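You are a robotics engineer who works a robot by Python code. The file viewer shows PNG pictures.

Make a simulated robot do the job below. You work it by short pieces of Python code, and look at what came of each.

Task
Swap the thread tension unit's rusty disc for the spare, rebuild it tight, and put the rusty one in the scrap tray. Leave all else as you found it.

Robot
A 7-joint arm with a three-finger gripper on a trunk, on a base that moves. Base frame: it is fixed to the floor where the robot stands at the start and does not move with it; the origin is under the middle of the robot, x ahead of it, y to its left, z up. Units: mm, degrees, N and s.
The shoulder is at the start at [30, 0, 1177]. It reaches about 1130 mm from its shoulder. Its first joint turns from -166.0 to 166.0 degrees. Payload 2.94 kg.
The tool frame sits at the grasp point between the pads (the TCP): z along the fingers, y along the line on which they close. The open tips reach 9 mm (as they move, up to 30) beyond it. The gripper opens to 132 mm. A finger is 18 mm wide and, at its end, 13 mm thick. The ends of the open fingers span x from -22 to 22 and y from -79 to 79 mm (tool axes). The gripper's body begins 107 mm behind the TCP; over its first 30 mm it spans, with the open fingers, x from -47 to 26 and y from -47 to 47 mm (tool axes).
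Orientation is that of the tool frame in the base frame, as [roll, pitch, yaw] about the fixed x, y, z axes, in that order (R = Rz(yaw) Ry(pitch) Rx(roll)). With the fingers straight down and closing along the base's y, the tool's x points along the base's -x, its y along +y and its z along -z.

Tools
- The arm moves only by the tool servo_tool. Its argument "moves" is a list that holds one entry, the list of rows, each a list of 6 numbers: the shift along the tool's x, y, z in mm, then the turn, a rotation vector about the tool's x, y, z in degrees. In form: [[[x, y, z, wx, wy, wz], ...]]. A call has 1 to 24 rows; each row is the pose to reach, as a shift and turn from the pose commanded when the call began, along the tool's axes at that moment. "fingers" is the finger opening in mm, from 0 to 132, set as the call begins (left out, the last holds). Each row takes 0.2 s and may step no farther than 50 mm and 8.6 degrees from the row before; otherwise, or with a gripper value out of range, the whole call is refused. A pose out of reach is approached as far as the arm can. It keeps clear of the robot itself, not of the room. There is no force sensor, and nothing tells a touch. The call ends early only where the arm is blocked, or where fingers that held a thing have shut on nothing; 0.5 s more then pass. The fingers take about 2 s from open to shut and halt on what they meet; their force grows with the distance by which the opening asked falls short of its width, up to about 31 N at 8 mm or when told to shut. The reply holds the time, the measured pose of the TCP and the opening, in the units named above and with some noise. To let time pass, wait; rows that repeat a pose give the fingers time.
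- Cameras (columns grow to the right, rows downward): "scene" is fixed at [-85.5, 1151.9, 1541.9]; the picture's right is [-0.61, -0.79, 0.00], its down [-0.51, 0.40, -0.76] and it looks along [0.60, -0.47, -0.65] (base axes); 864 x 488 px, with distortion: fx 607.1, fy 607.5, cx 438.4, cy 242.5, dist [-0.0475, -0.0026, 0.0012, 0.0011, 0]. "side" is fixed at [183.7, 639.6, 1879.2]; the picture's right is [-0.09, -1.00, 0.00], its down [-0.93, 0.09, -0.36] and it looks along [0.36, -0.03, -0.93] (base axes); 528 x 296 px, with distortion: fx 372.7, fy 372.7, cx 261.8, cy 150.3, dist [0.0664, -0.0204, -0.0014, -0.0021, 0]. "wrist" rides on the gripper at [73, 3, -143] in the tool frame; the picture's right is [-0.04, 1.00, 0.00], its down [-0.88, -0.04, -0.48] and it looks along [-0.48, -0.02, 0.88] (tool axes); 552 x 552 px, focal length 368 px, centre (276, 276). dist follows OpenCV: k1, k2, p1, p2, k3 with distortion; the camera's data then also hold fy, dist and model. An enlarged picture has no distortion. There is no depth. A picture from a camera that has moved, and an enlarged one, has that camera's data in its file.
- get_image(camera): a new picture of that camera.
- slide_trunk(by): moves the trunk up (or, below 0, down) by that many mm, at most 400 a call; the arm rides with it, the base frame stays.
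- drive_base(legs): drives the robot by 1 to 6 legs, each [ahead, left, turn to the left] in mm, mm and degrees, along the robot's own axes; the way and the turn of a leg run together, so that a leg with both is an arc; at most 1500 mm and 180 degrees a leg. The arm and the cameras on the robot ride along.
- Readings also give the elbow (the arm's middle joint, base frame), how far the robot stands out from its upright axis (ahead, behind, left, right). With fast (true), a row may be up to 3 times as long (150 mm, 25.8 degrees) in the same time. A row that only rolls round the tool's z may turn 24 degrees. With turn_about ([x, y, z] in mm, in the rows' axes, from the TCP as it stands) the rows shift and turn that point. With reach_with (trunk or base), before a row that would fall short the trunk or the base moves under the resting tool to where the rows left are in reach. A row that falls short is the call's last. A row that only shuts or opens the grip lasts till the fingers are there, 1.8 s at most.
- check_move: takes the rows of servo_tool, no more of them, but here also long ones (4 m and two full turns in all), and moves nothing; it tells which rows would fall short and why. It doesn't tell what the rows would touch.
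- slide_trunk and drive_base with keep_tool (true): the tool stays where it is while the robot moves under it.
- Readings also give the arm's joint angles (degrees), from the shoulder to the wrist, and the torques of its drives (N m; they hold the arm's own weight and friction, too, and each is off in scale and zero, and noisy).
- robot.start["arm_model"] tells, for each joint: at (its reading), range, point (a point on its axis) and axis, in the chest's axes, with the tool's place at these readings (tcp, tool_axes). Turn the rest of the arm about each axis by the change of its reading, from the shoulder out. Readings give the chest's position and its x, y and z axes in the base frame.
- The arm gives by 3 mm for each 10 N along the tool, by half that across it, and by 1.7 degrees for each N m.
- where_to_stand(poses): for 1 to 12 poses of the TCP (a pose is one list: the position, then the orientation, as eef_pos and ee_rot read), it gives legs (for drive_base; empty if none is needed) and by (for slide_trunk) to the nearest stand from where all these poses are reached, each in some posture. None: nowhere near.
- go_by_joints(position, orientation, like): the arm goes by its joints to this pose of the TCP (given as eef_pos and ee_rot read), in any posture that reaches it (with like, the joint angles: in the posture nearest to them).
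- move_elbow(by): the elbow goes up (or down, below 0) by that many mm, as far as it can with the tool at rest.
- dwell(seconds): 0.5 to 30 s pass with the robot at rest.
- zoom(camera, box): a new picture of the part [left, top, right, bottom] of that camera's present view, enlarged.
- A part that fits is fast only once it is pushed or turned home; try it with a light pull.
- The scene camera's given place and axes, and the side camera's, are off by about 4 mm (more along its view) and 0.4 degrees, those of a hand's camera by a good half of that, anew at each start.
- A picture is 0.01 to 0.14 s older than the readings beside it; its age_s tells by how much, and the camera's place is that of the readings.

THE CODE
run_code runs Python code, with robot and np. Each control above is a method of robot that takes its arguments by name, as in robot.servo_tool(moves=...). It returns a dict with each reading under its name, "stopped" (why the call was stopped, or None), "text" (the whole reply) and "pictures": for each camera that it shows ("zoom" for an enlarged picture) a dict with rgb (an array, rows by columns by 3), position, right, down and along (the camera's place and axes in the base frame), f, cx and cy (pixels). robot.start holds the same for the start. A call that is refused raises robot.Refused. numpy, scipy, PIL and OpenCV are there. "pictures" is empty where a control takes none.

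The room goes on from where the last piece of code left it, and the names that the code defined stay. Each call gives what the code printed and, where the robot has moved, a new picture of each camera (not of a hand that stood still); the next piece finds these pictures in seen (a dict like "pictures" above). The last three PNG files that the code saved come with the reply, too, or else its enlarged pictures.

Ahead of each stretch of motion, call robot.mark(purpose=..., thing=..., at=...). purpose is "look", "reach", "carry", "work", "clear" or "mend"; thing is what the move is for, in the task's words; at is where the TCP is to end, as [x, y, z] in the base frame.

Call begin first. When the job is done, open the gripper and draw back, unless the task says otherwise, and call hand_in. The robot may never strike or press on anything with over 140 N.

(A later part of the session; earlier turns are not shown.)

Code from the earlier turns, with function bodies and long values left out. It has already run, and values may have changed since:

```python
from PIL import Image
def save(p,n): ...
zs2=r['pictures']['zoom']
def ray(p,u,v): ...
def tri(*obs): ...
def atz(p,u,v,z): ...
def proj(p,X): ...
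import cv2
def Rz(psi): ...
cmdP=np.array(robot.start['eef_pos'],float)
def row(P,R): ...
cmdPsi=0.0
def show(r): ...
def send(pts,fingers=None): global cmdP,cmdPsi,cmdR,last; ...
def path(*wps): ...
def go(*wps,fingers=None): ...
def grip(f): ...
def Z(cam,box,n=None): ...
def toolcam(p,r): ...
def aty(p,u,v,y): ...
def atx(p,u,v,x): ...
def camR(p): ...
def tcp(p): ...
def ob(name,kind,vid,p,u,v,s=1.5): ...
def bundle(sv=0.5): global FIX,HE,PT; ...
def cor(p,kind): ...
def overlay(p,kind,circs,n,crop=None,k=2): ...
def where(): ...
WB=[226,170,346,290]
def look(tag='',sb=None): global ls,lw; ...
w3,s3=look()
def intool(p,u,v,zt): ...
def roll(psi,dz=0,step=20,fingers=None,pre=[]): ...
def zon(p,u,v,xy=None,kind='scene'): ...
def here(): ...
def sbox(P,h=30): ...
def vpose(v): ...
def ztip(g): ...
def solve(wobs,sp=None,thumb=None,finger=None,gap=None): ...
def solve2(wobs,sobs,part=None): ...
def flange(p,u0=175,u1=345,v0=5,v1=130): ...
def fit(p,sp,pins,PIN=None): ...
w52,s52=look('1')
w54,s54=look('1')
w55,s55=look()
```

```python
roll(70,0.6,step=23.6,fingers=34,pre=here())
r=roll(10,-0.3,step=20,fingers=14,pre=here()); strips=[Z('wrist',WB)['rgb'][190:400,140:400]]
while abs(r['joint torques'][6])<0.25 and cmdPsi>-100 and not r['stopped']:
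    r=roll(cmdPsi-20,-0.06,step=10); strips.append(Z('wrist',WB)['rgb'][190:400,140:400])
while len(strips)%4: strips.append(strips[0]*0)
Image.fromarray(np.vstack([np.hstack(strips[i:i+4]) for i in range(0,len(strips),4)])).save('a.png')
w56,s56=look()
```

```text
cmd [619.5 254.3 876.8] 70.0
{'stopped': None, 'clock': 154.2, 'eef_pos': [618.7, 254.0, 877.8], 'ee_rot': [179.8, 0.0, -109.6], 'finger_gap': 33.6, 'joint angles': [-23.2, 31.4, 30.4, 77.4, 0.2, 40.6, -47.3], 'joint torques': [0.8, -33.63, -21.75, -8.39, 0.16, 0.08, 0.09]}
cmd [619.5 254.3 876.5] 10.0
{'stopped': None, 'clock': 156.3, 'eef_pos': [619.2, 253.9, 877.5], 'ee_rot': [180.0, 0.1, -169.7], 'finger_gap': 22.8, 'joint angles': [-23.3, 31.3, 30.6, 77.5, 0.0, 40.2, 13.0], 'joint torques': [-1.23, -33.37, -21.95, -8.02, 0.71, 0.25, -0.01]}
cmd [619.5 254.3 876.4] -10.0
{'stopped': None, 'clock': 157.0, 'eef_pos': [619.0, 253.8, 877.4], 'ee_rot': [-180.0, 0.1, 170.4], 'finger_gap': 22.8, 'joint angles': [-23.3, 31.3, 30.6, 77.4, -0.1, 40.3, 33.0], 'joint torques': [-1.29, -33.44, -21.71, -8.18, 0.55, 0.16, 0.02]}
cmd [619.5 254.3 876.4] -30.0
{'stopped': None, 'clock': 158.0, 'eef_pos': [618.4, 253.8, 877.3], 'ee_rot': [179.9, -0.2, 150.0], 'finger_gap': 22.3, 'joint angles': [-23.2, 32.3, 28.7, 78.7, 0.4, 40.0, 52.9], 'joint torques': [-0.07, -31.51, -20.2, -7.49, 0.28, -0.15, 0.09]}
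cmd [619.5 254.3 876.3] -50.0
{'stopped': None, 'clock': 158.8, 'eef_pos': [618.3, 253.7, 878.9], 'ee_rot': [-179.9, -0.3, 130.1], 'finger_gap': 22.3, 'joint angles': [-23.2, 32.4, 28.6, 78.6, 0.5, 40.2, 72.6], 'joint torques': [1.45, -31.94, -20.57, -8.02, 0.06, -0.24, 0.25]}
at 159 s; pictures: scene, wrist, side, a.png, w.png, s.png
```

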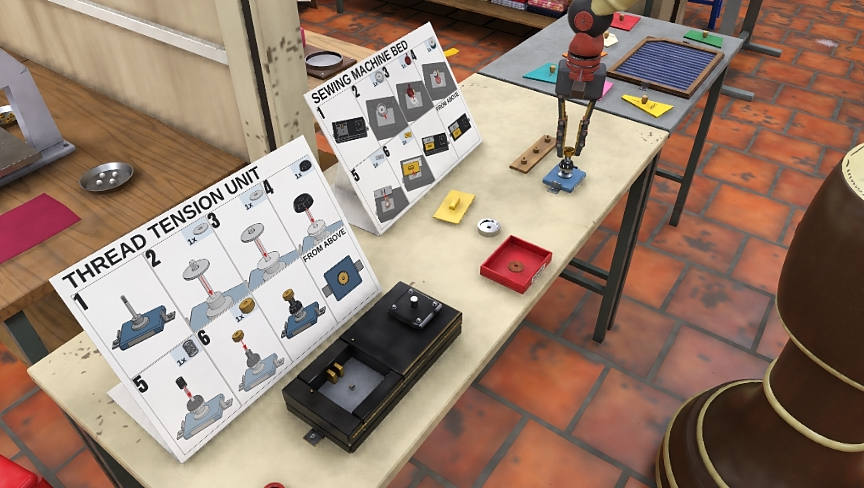

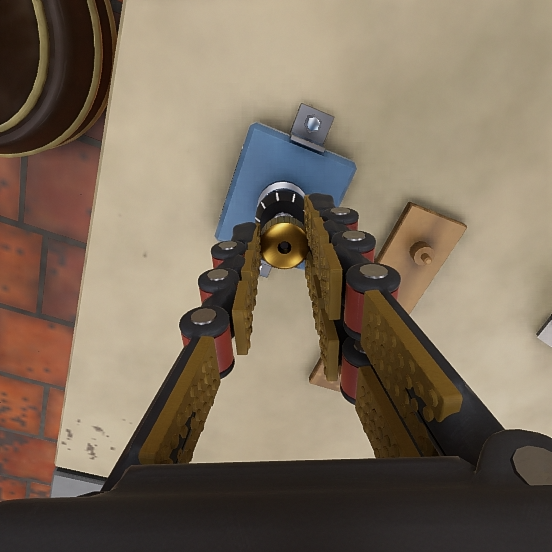

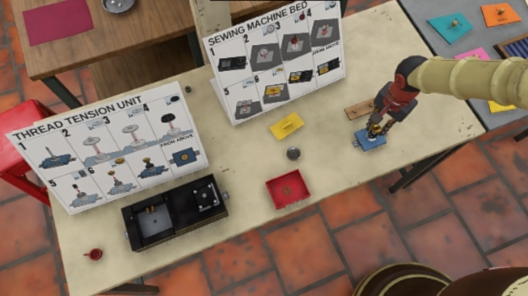

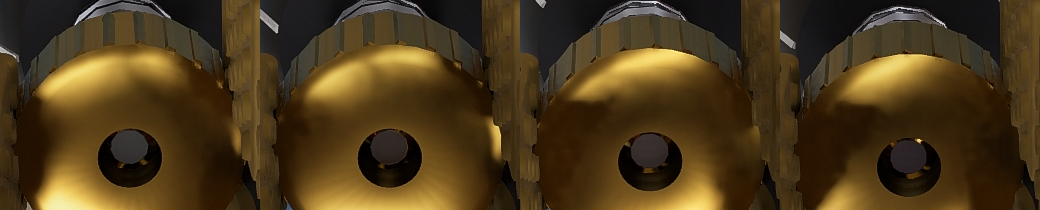

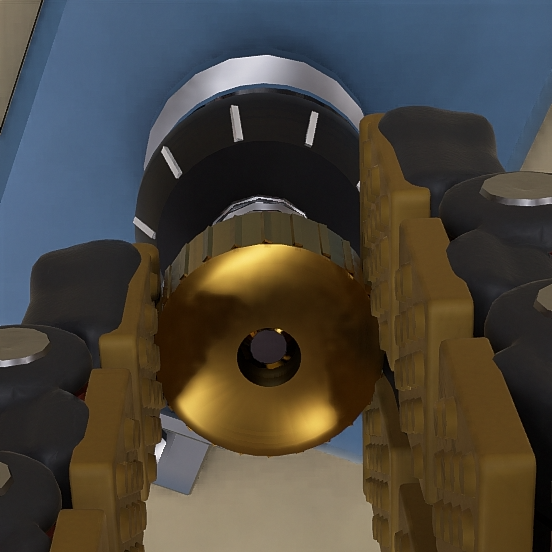

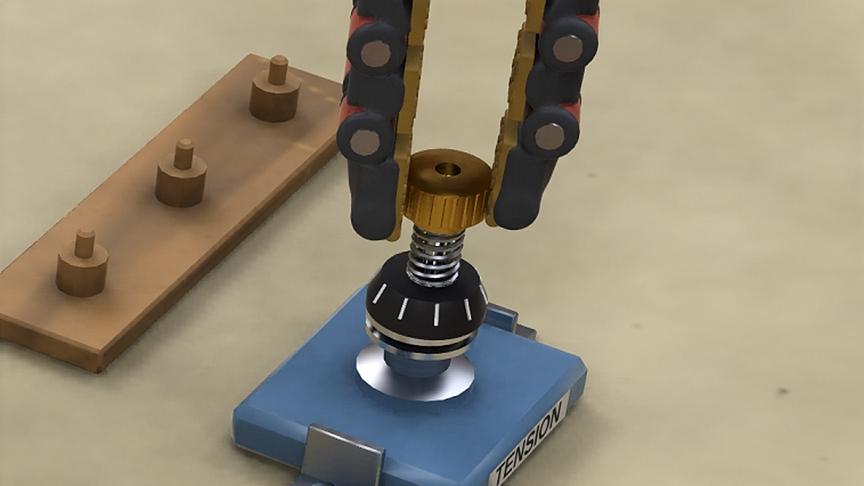

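```python
B=[535,140,595,200]
t0=Z('scene',B)
r=roll(cmdPsi-22,0,step=8,fingers=0)
t1=Z('scene',B); w57=Z('wrist',WB,'w.png')
Image.fromarray(np.hstack([p['rgb'][35:280,375:525] for p in (zs2,t0,t1)])).resize((1350,735),Image.BICUBIC).save('a.png')
```

```text
cmd [619.5 254.3 876.3] -72.0
{'stopped': None, 'clock': 159.7, 'eef_pos': [617.9, 254.3, 879.1], 'ee_rot': [-179.9, -0.1, 108.7], 'finger_gap': 22.3, 'joint angles': [-23.2, 32.3, 28.7, 78.6, 0.5, 40.1, 94.1], 'joint torques': [2.82, -33.12, -21.05, -7.4, -0.3, -0.02, 0.4]}
at 160 s; pictures: scene, wrist, side, w.png, a.png
```

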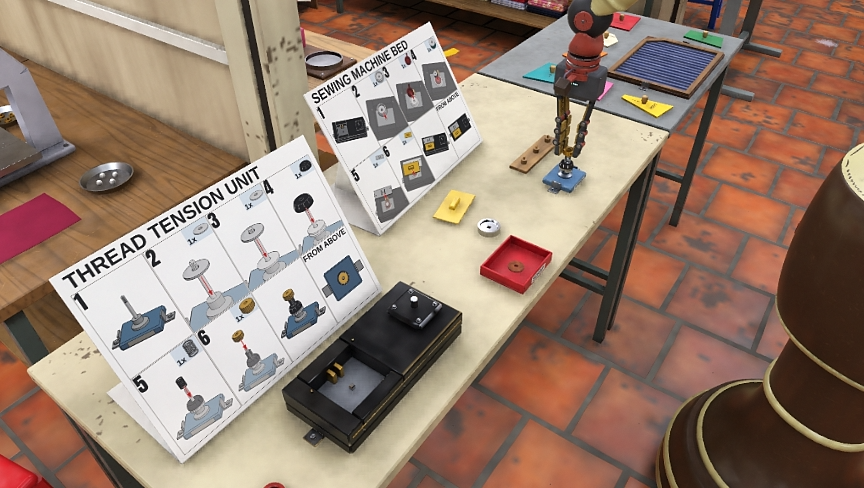

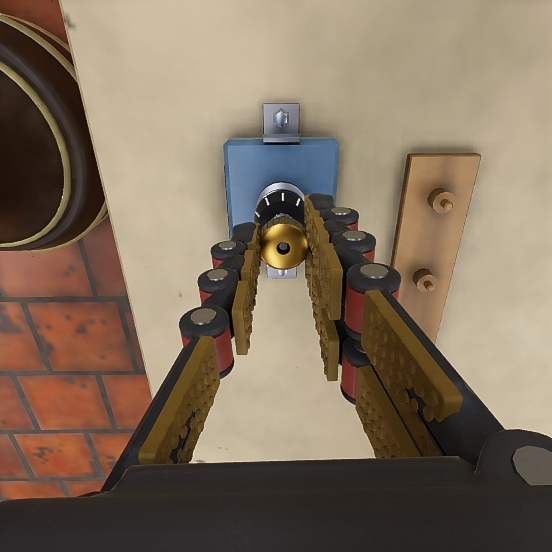

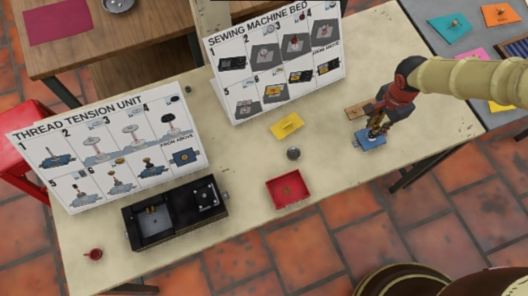

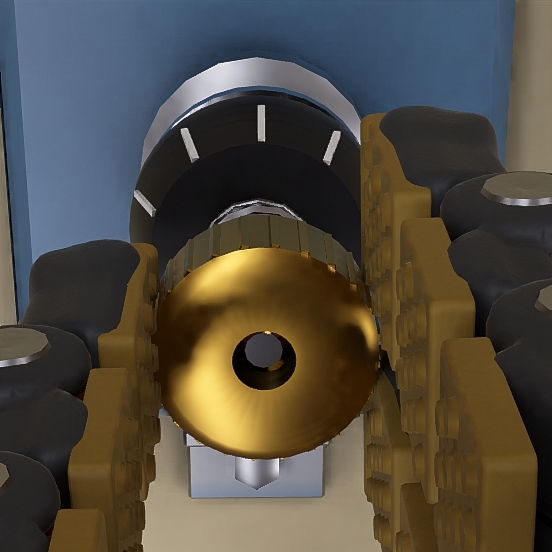

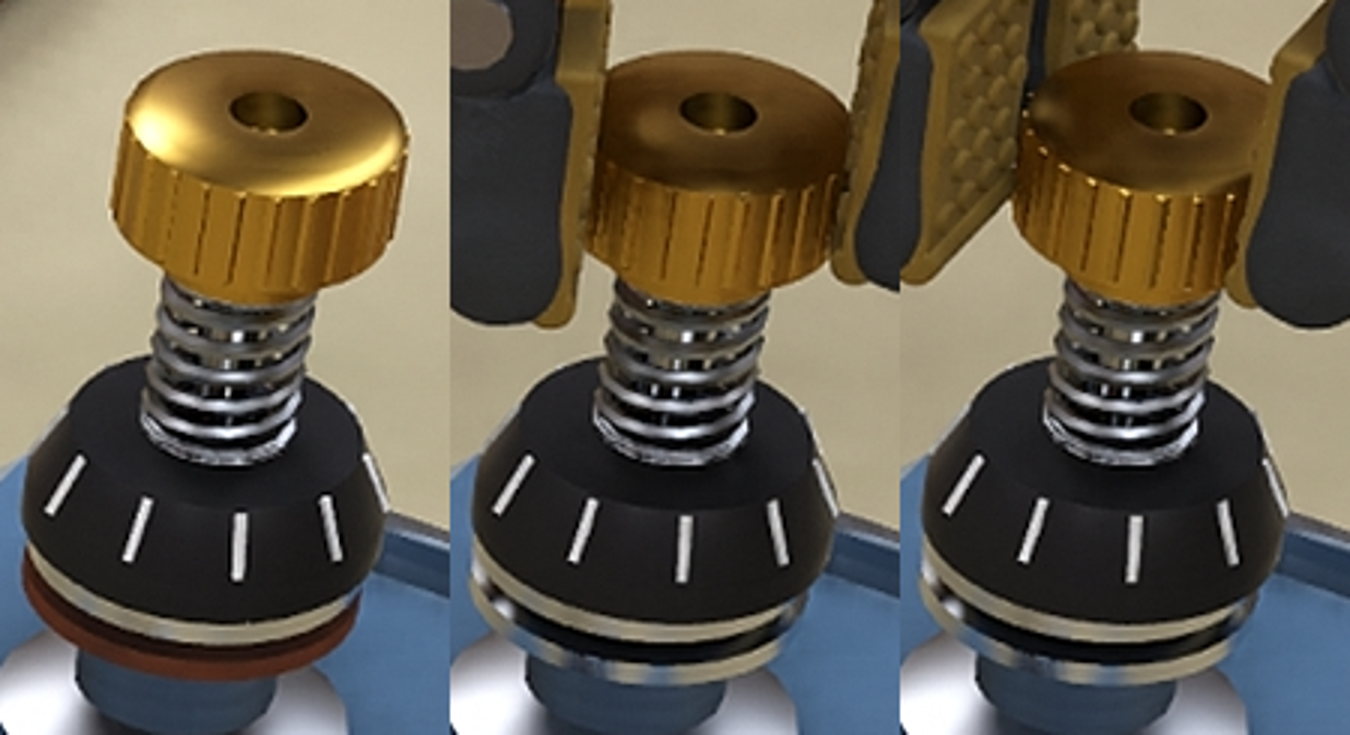

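```python
r=roll(cmdPsi-8,2.5,step=4)
t2=Z('scene',B); w58=Z('wrist',WB,'w.png')
Image.fromarray(np.hstack([p['rgb'][40:160,400:520] for p in (zs2,t1,t2)])).resize((1440,480),Image.BICUBIC).save('a.png')
```

```text
cmd [619.5 254.3 878.8] -80.0
{'stopped': None, 'clock': 160.4, 'eef_pos': [617.9, 254.4, 879.1], 'ee_rot': [-180.0, -0.1, 100.7], 'finger_gap': 22.8, 'joint angles': [-23.3, 32.1, 28.8, 78.8, 0.3, 39.9, 102.4], 'joint torques': [4.05, -35.46, -22.47, -8.48, -0.3, 0.35, 0.45]}
at 160 s; pictures: scene, wrist, side, w.png, a.png
```

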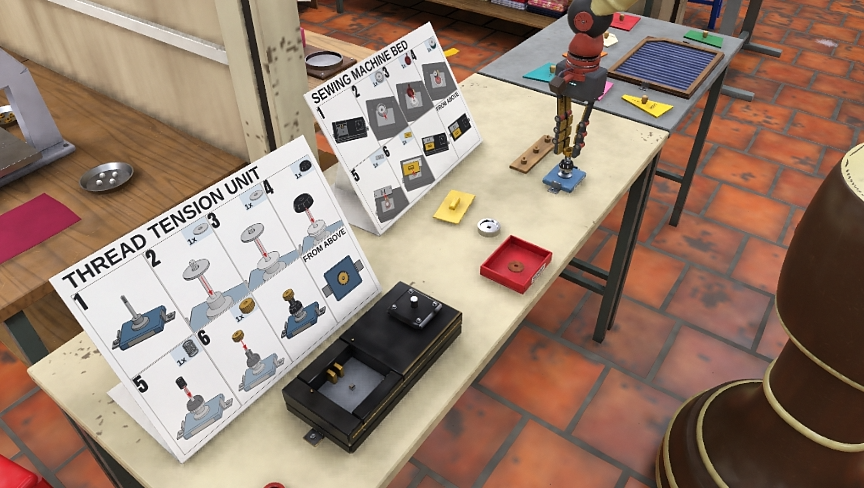

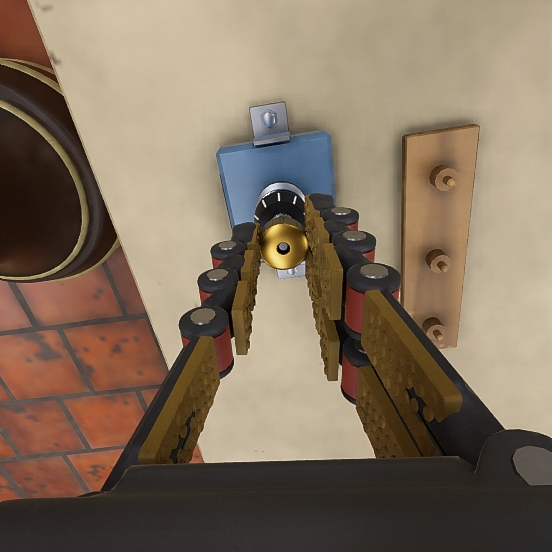

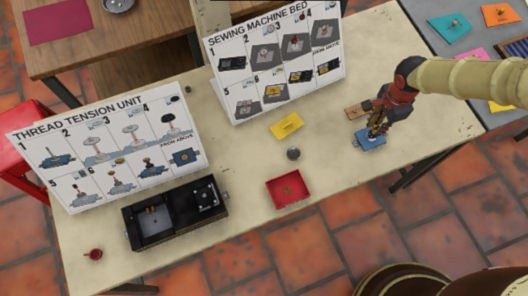

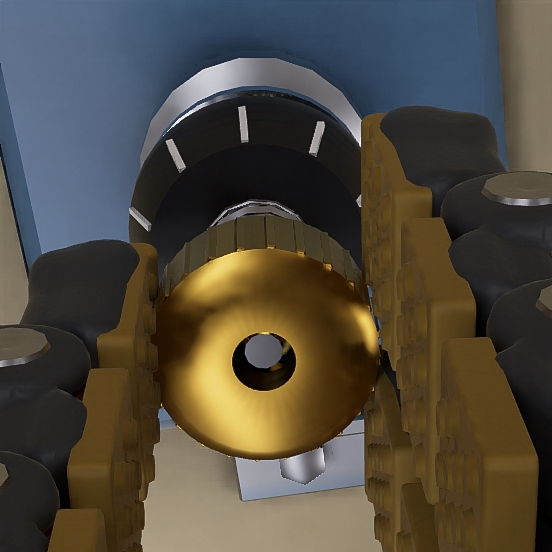

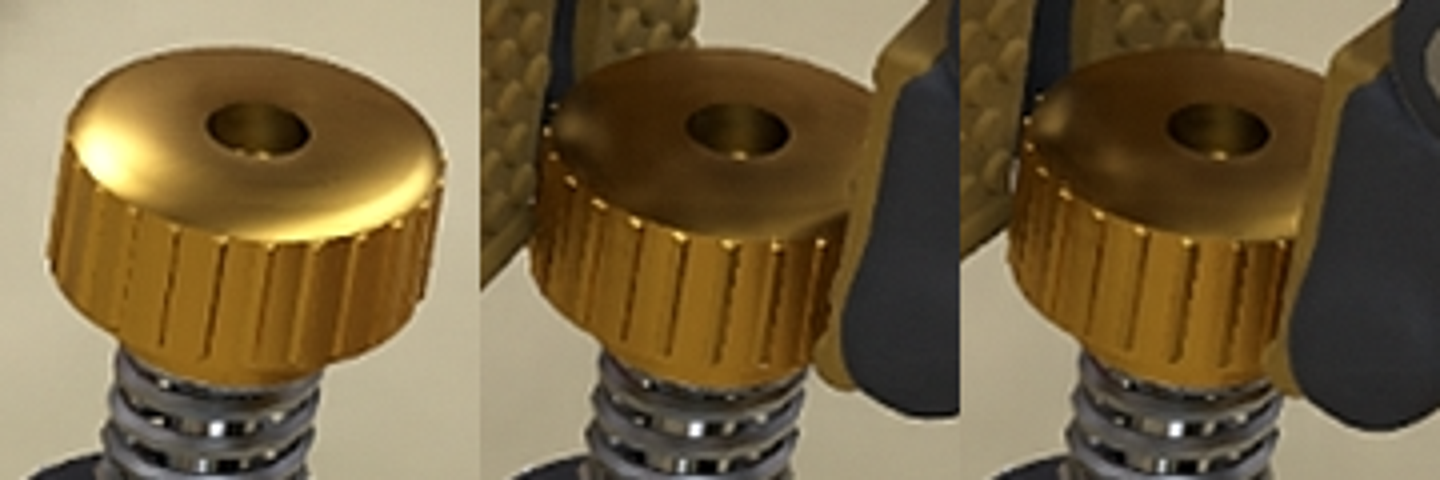

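```python
def crop(p,u,v,h=45,k=5): return cv2.resize(p['rgb'][v-h:v+h,u-h:u+h],None,fx=k,fy=k,interpolation=cv2.INTER_CUBIC)
Image.fromarray(np.hstack([crop(w3,268,347),crop(w55,271,354),crop(w58,264,362)])).save('a.png')
def edge(p,u0,u1,v0,v1,ch):
    a=p['rgb'][v0:v1,u0:u1,ch].astype(float).mean(1);g=np.abs(np.diff(a));i=np.argmax(g);j=np.arange(max(i-2,0),min(i+3,len(g)));return round(v0+(g[j]*j).sum()/g[j].sum(),2)
for n,p in(('start',zs2),('t0',t0),('t1',t1),('t2',t2)):
    print(n,'top edge',edge(p,458,472,45,58,2),'hole far',edge(p,455,461,60,70,0),'hole near',edge(p,467,472,73,84,0))
```

```text
start top edge 51.2 hole far 64.8 hole near 77.91
t0 top edge 51.26 hole far 65.06 hole near 78.05
t1 top edge 51.27 hole far 65.24 hole near 78.04
t2 top edge 51.33 hole far 65.18 hole near 78.08
at 160 s; pictures: a.png
```

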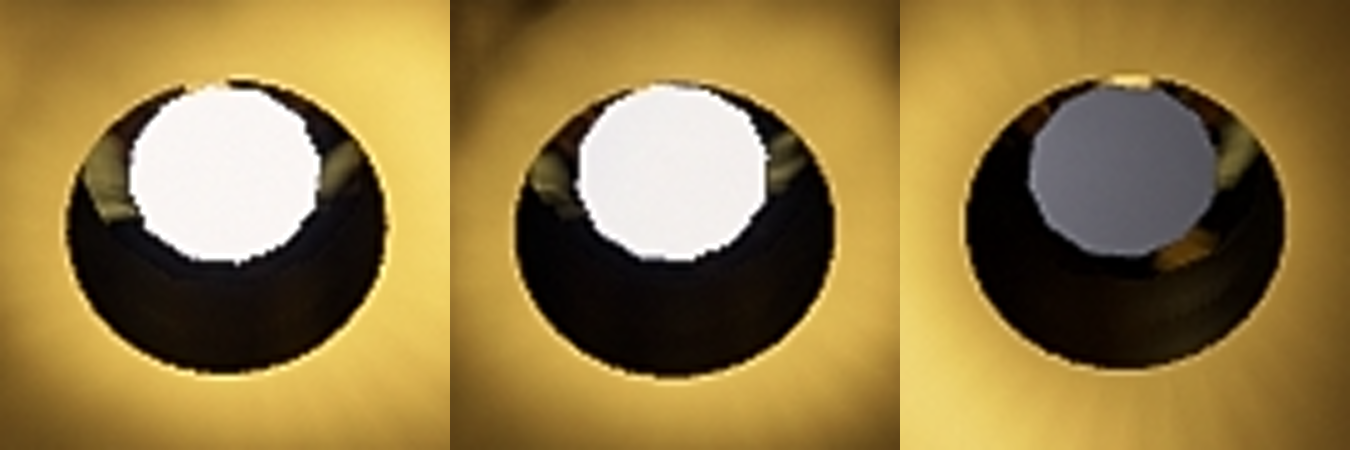

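```python
robot.mark(purpose='clear',thing='thread tension unit',at=[580,205,990])
grip(38)
go((cmdP+[0,0,30],None,15),([580,205,987],None,35),fingers=100)
f1=Z('scene',[500,125,610,205],'a.png'); f2=Z('scene',[420,180,570,300],'b.png'); f3=Z('scene',B,'c.png')
```

```text
cmd [619.5 254.3 878.8] -80.0
{'stopped': None, 'clock': 161.2, 'eef_pos': [618.6, 253.8, 881.0], 'ee_rot': [-179.9, -0.1, 100.0], 'finger_gap': 37.4, 'joint angles': [-23.2, 32.1, 28.7, 78.6, 0.2, 40.3, 103.0], 'joint torques': [0.52, -34.25, -21.58, -8.04, -0.01, 0.05, 0.02]}
cmd [580. 205. 987.] -80.0
{'stopped': None, 'clock': 163.3, 'eef_pos': [578.4, 203.6, 991.6], 'ee_rot': [179.7, -0.1, 100.1], 'finger_gap': 99.6, 'joint angles': [-20.3, 16.9, 28.0, 89.5, 0.1, 45.0, 100.1], 'joint torques': [0.89, -28.62, -21.13, -8.74, 0.16, -0.13, 0.01]}
at 163 s; pictures: scene, wrist, side, a.png, b.png, c.png
```

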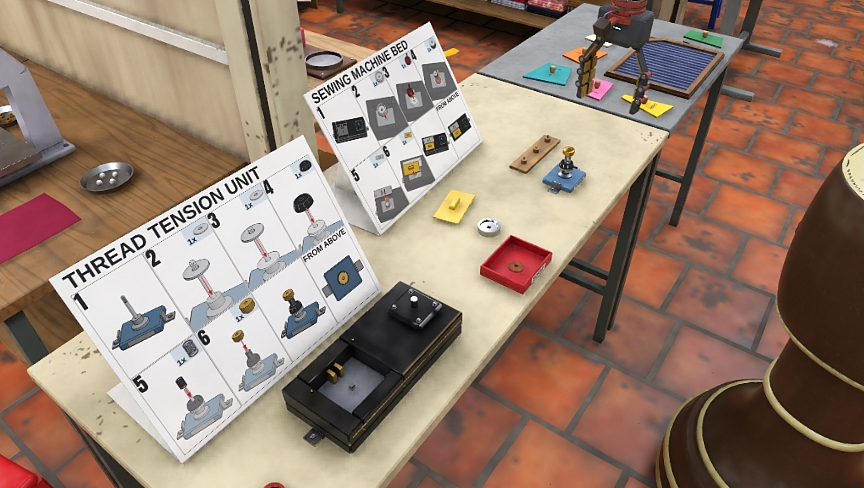

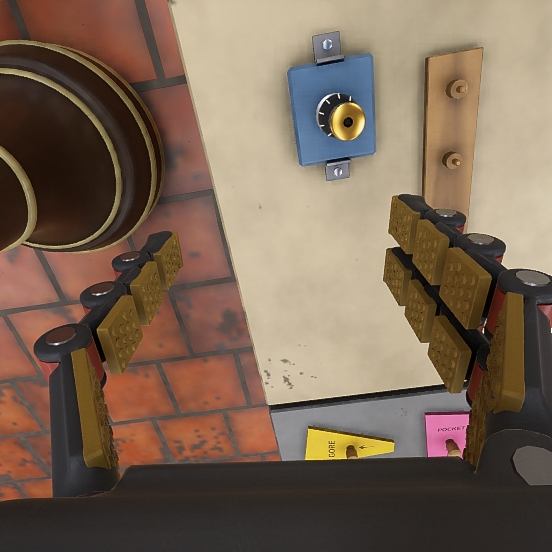

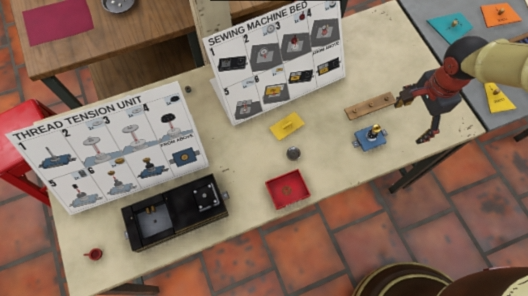

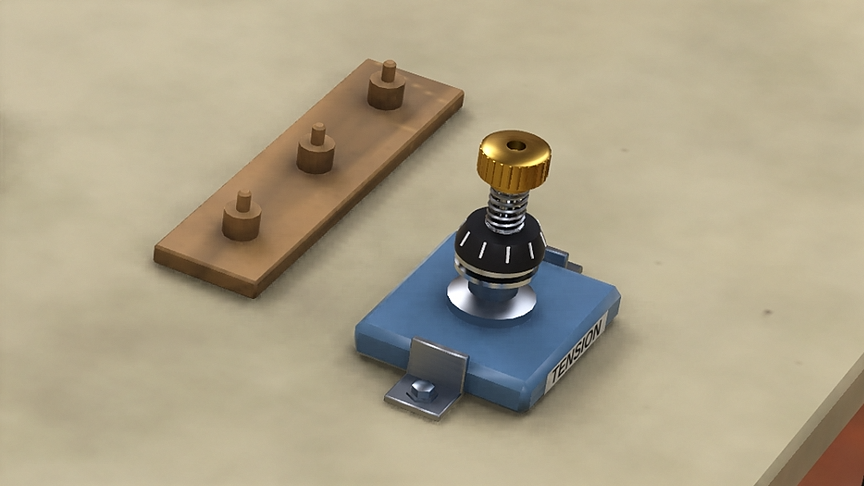

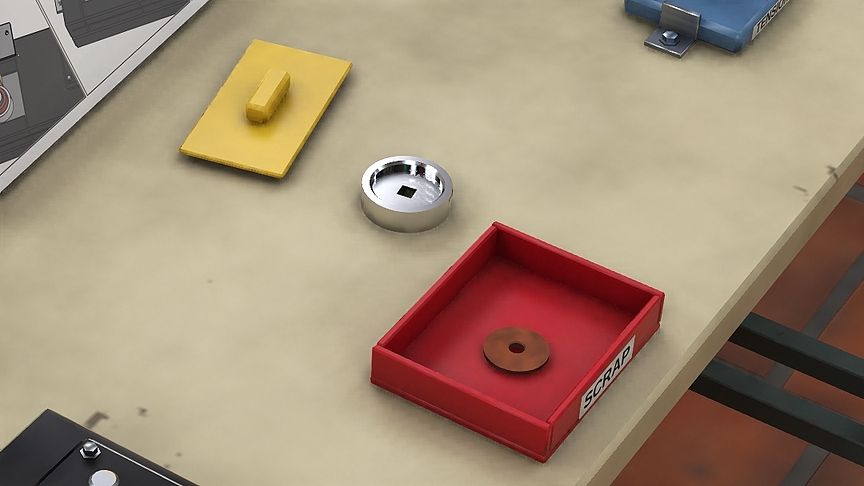

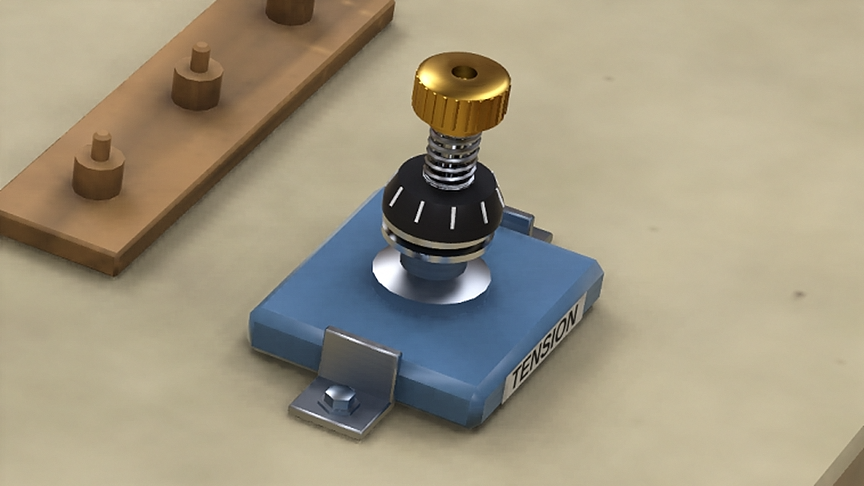

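Request:
hand_in()

```text
Handed in.
```

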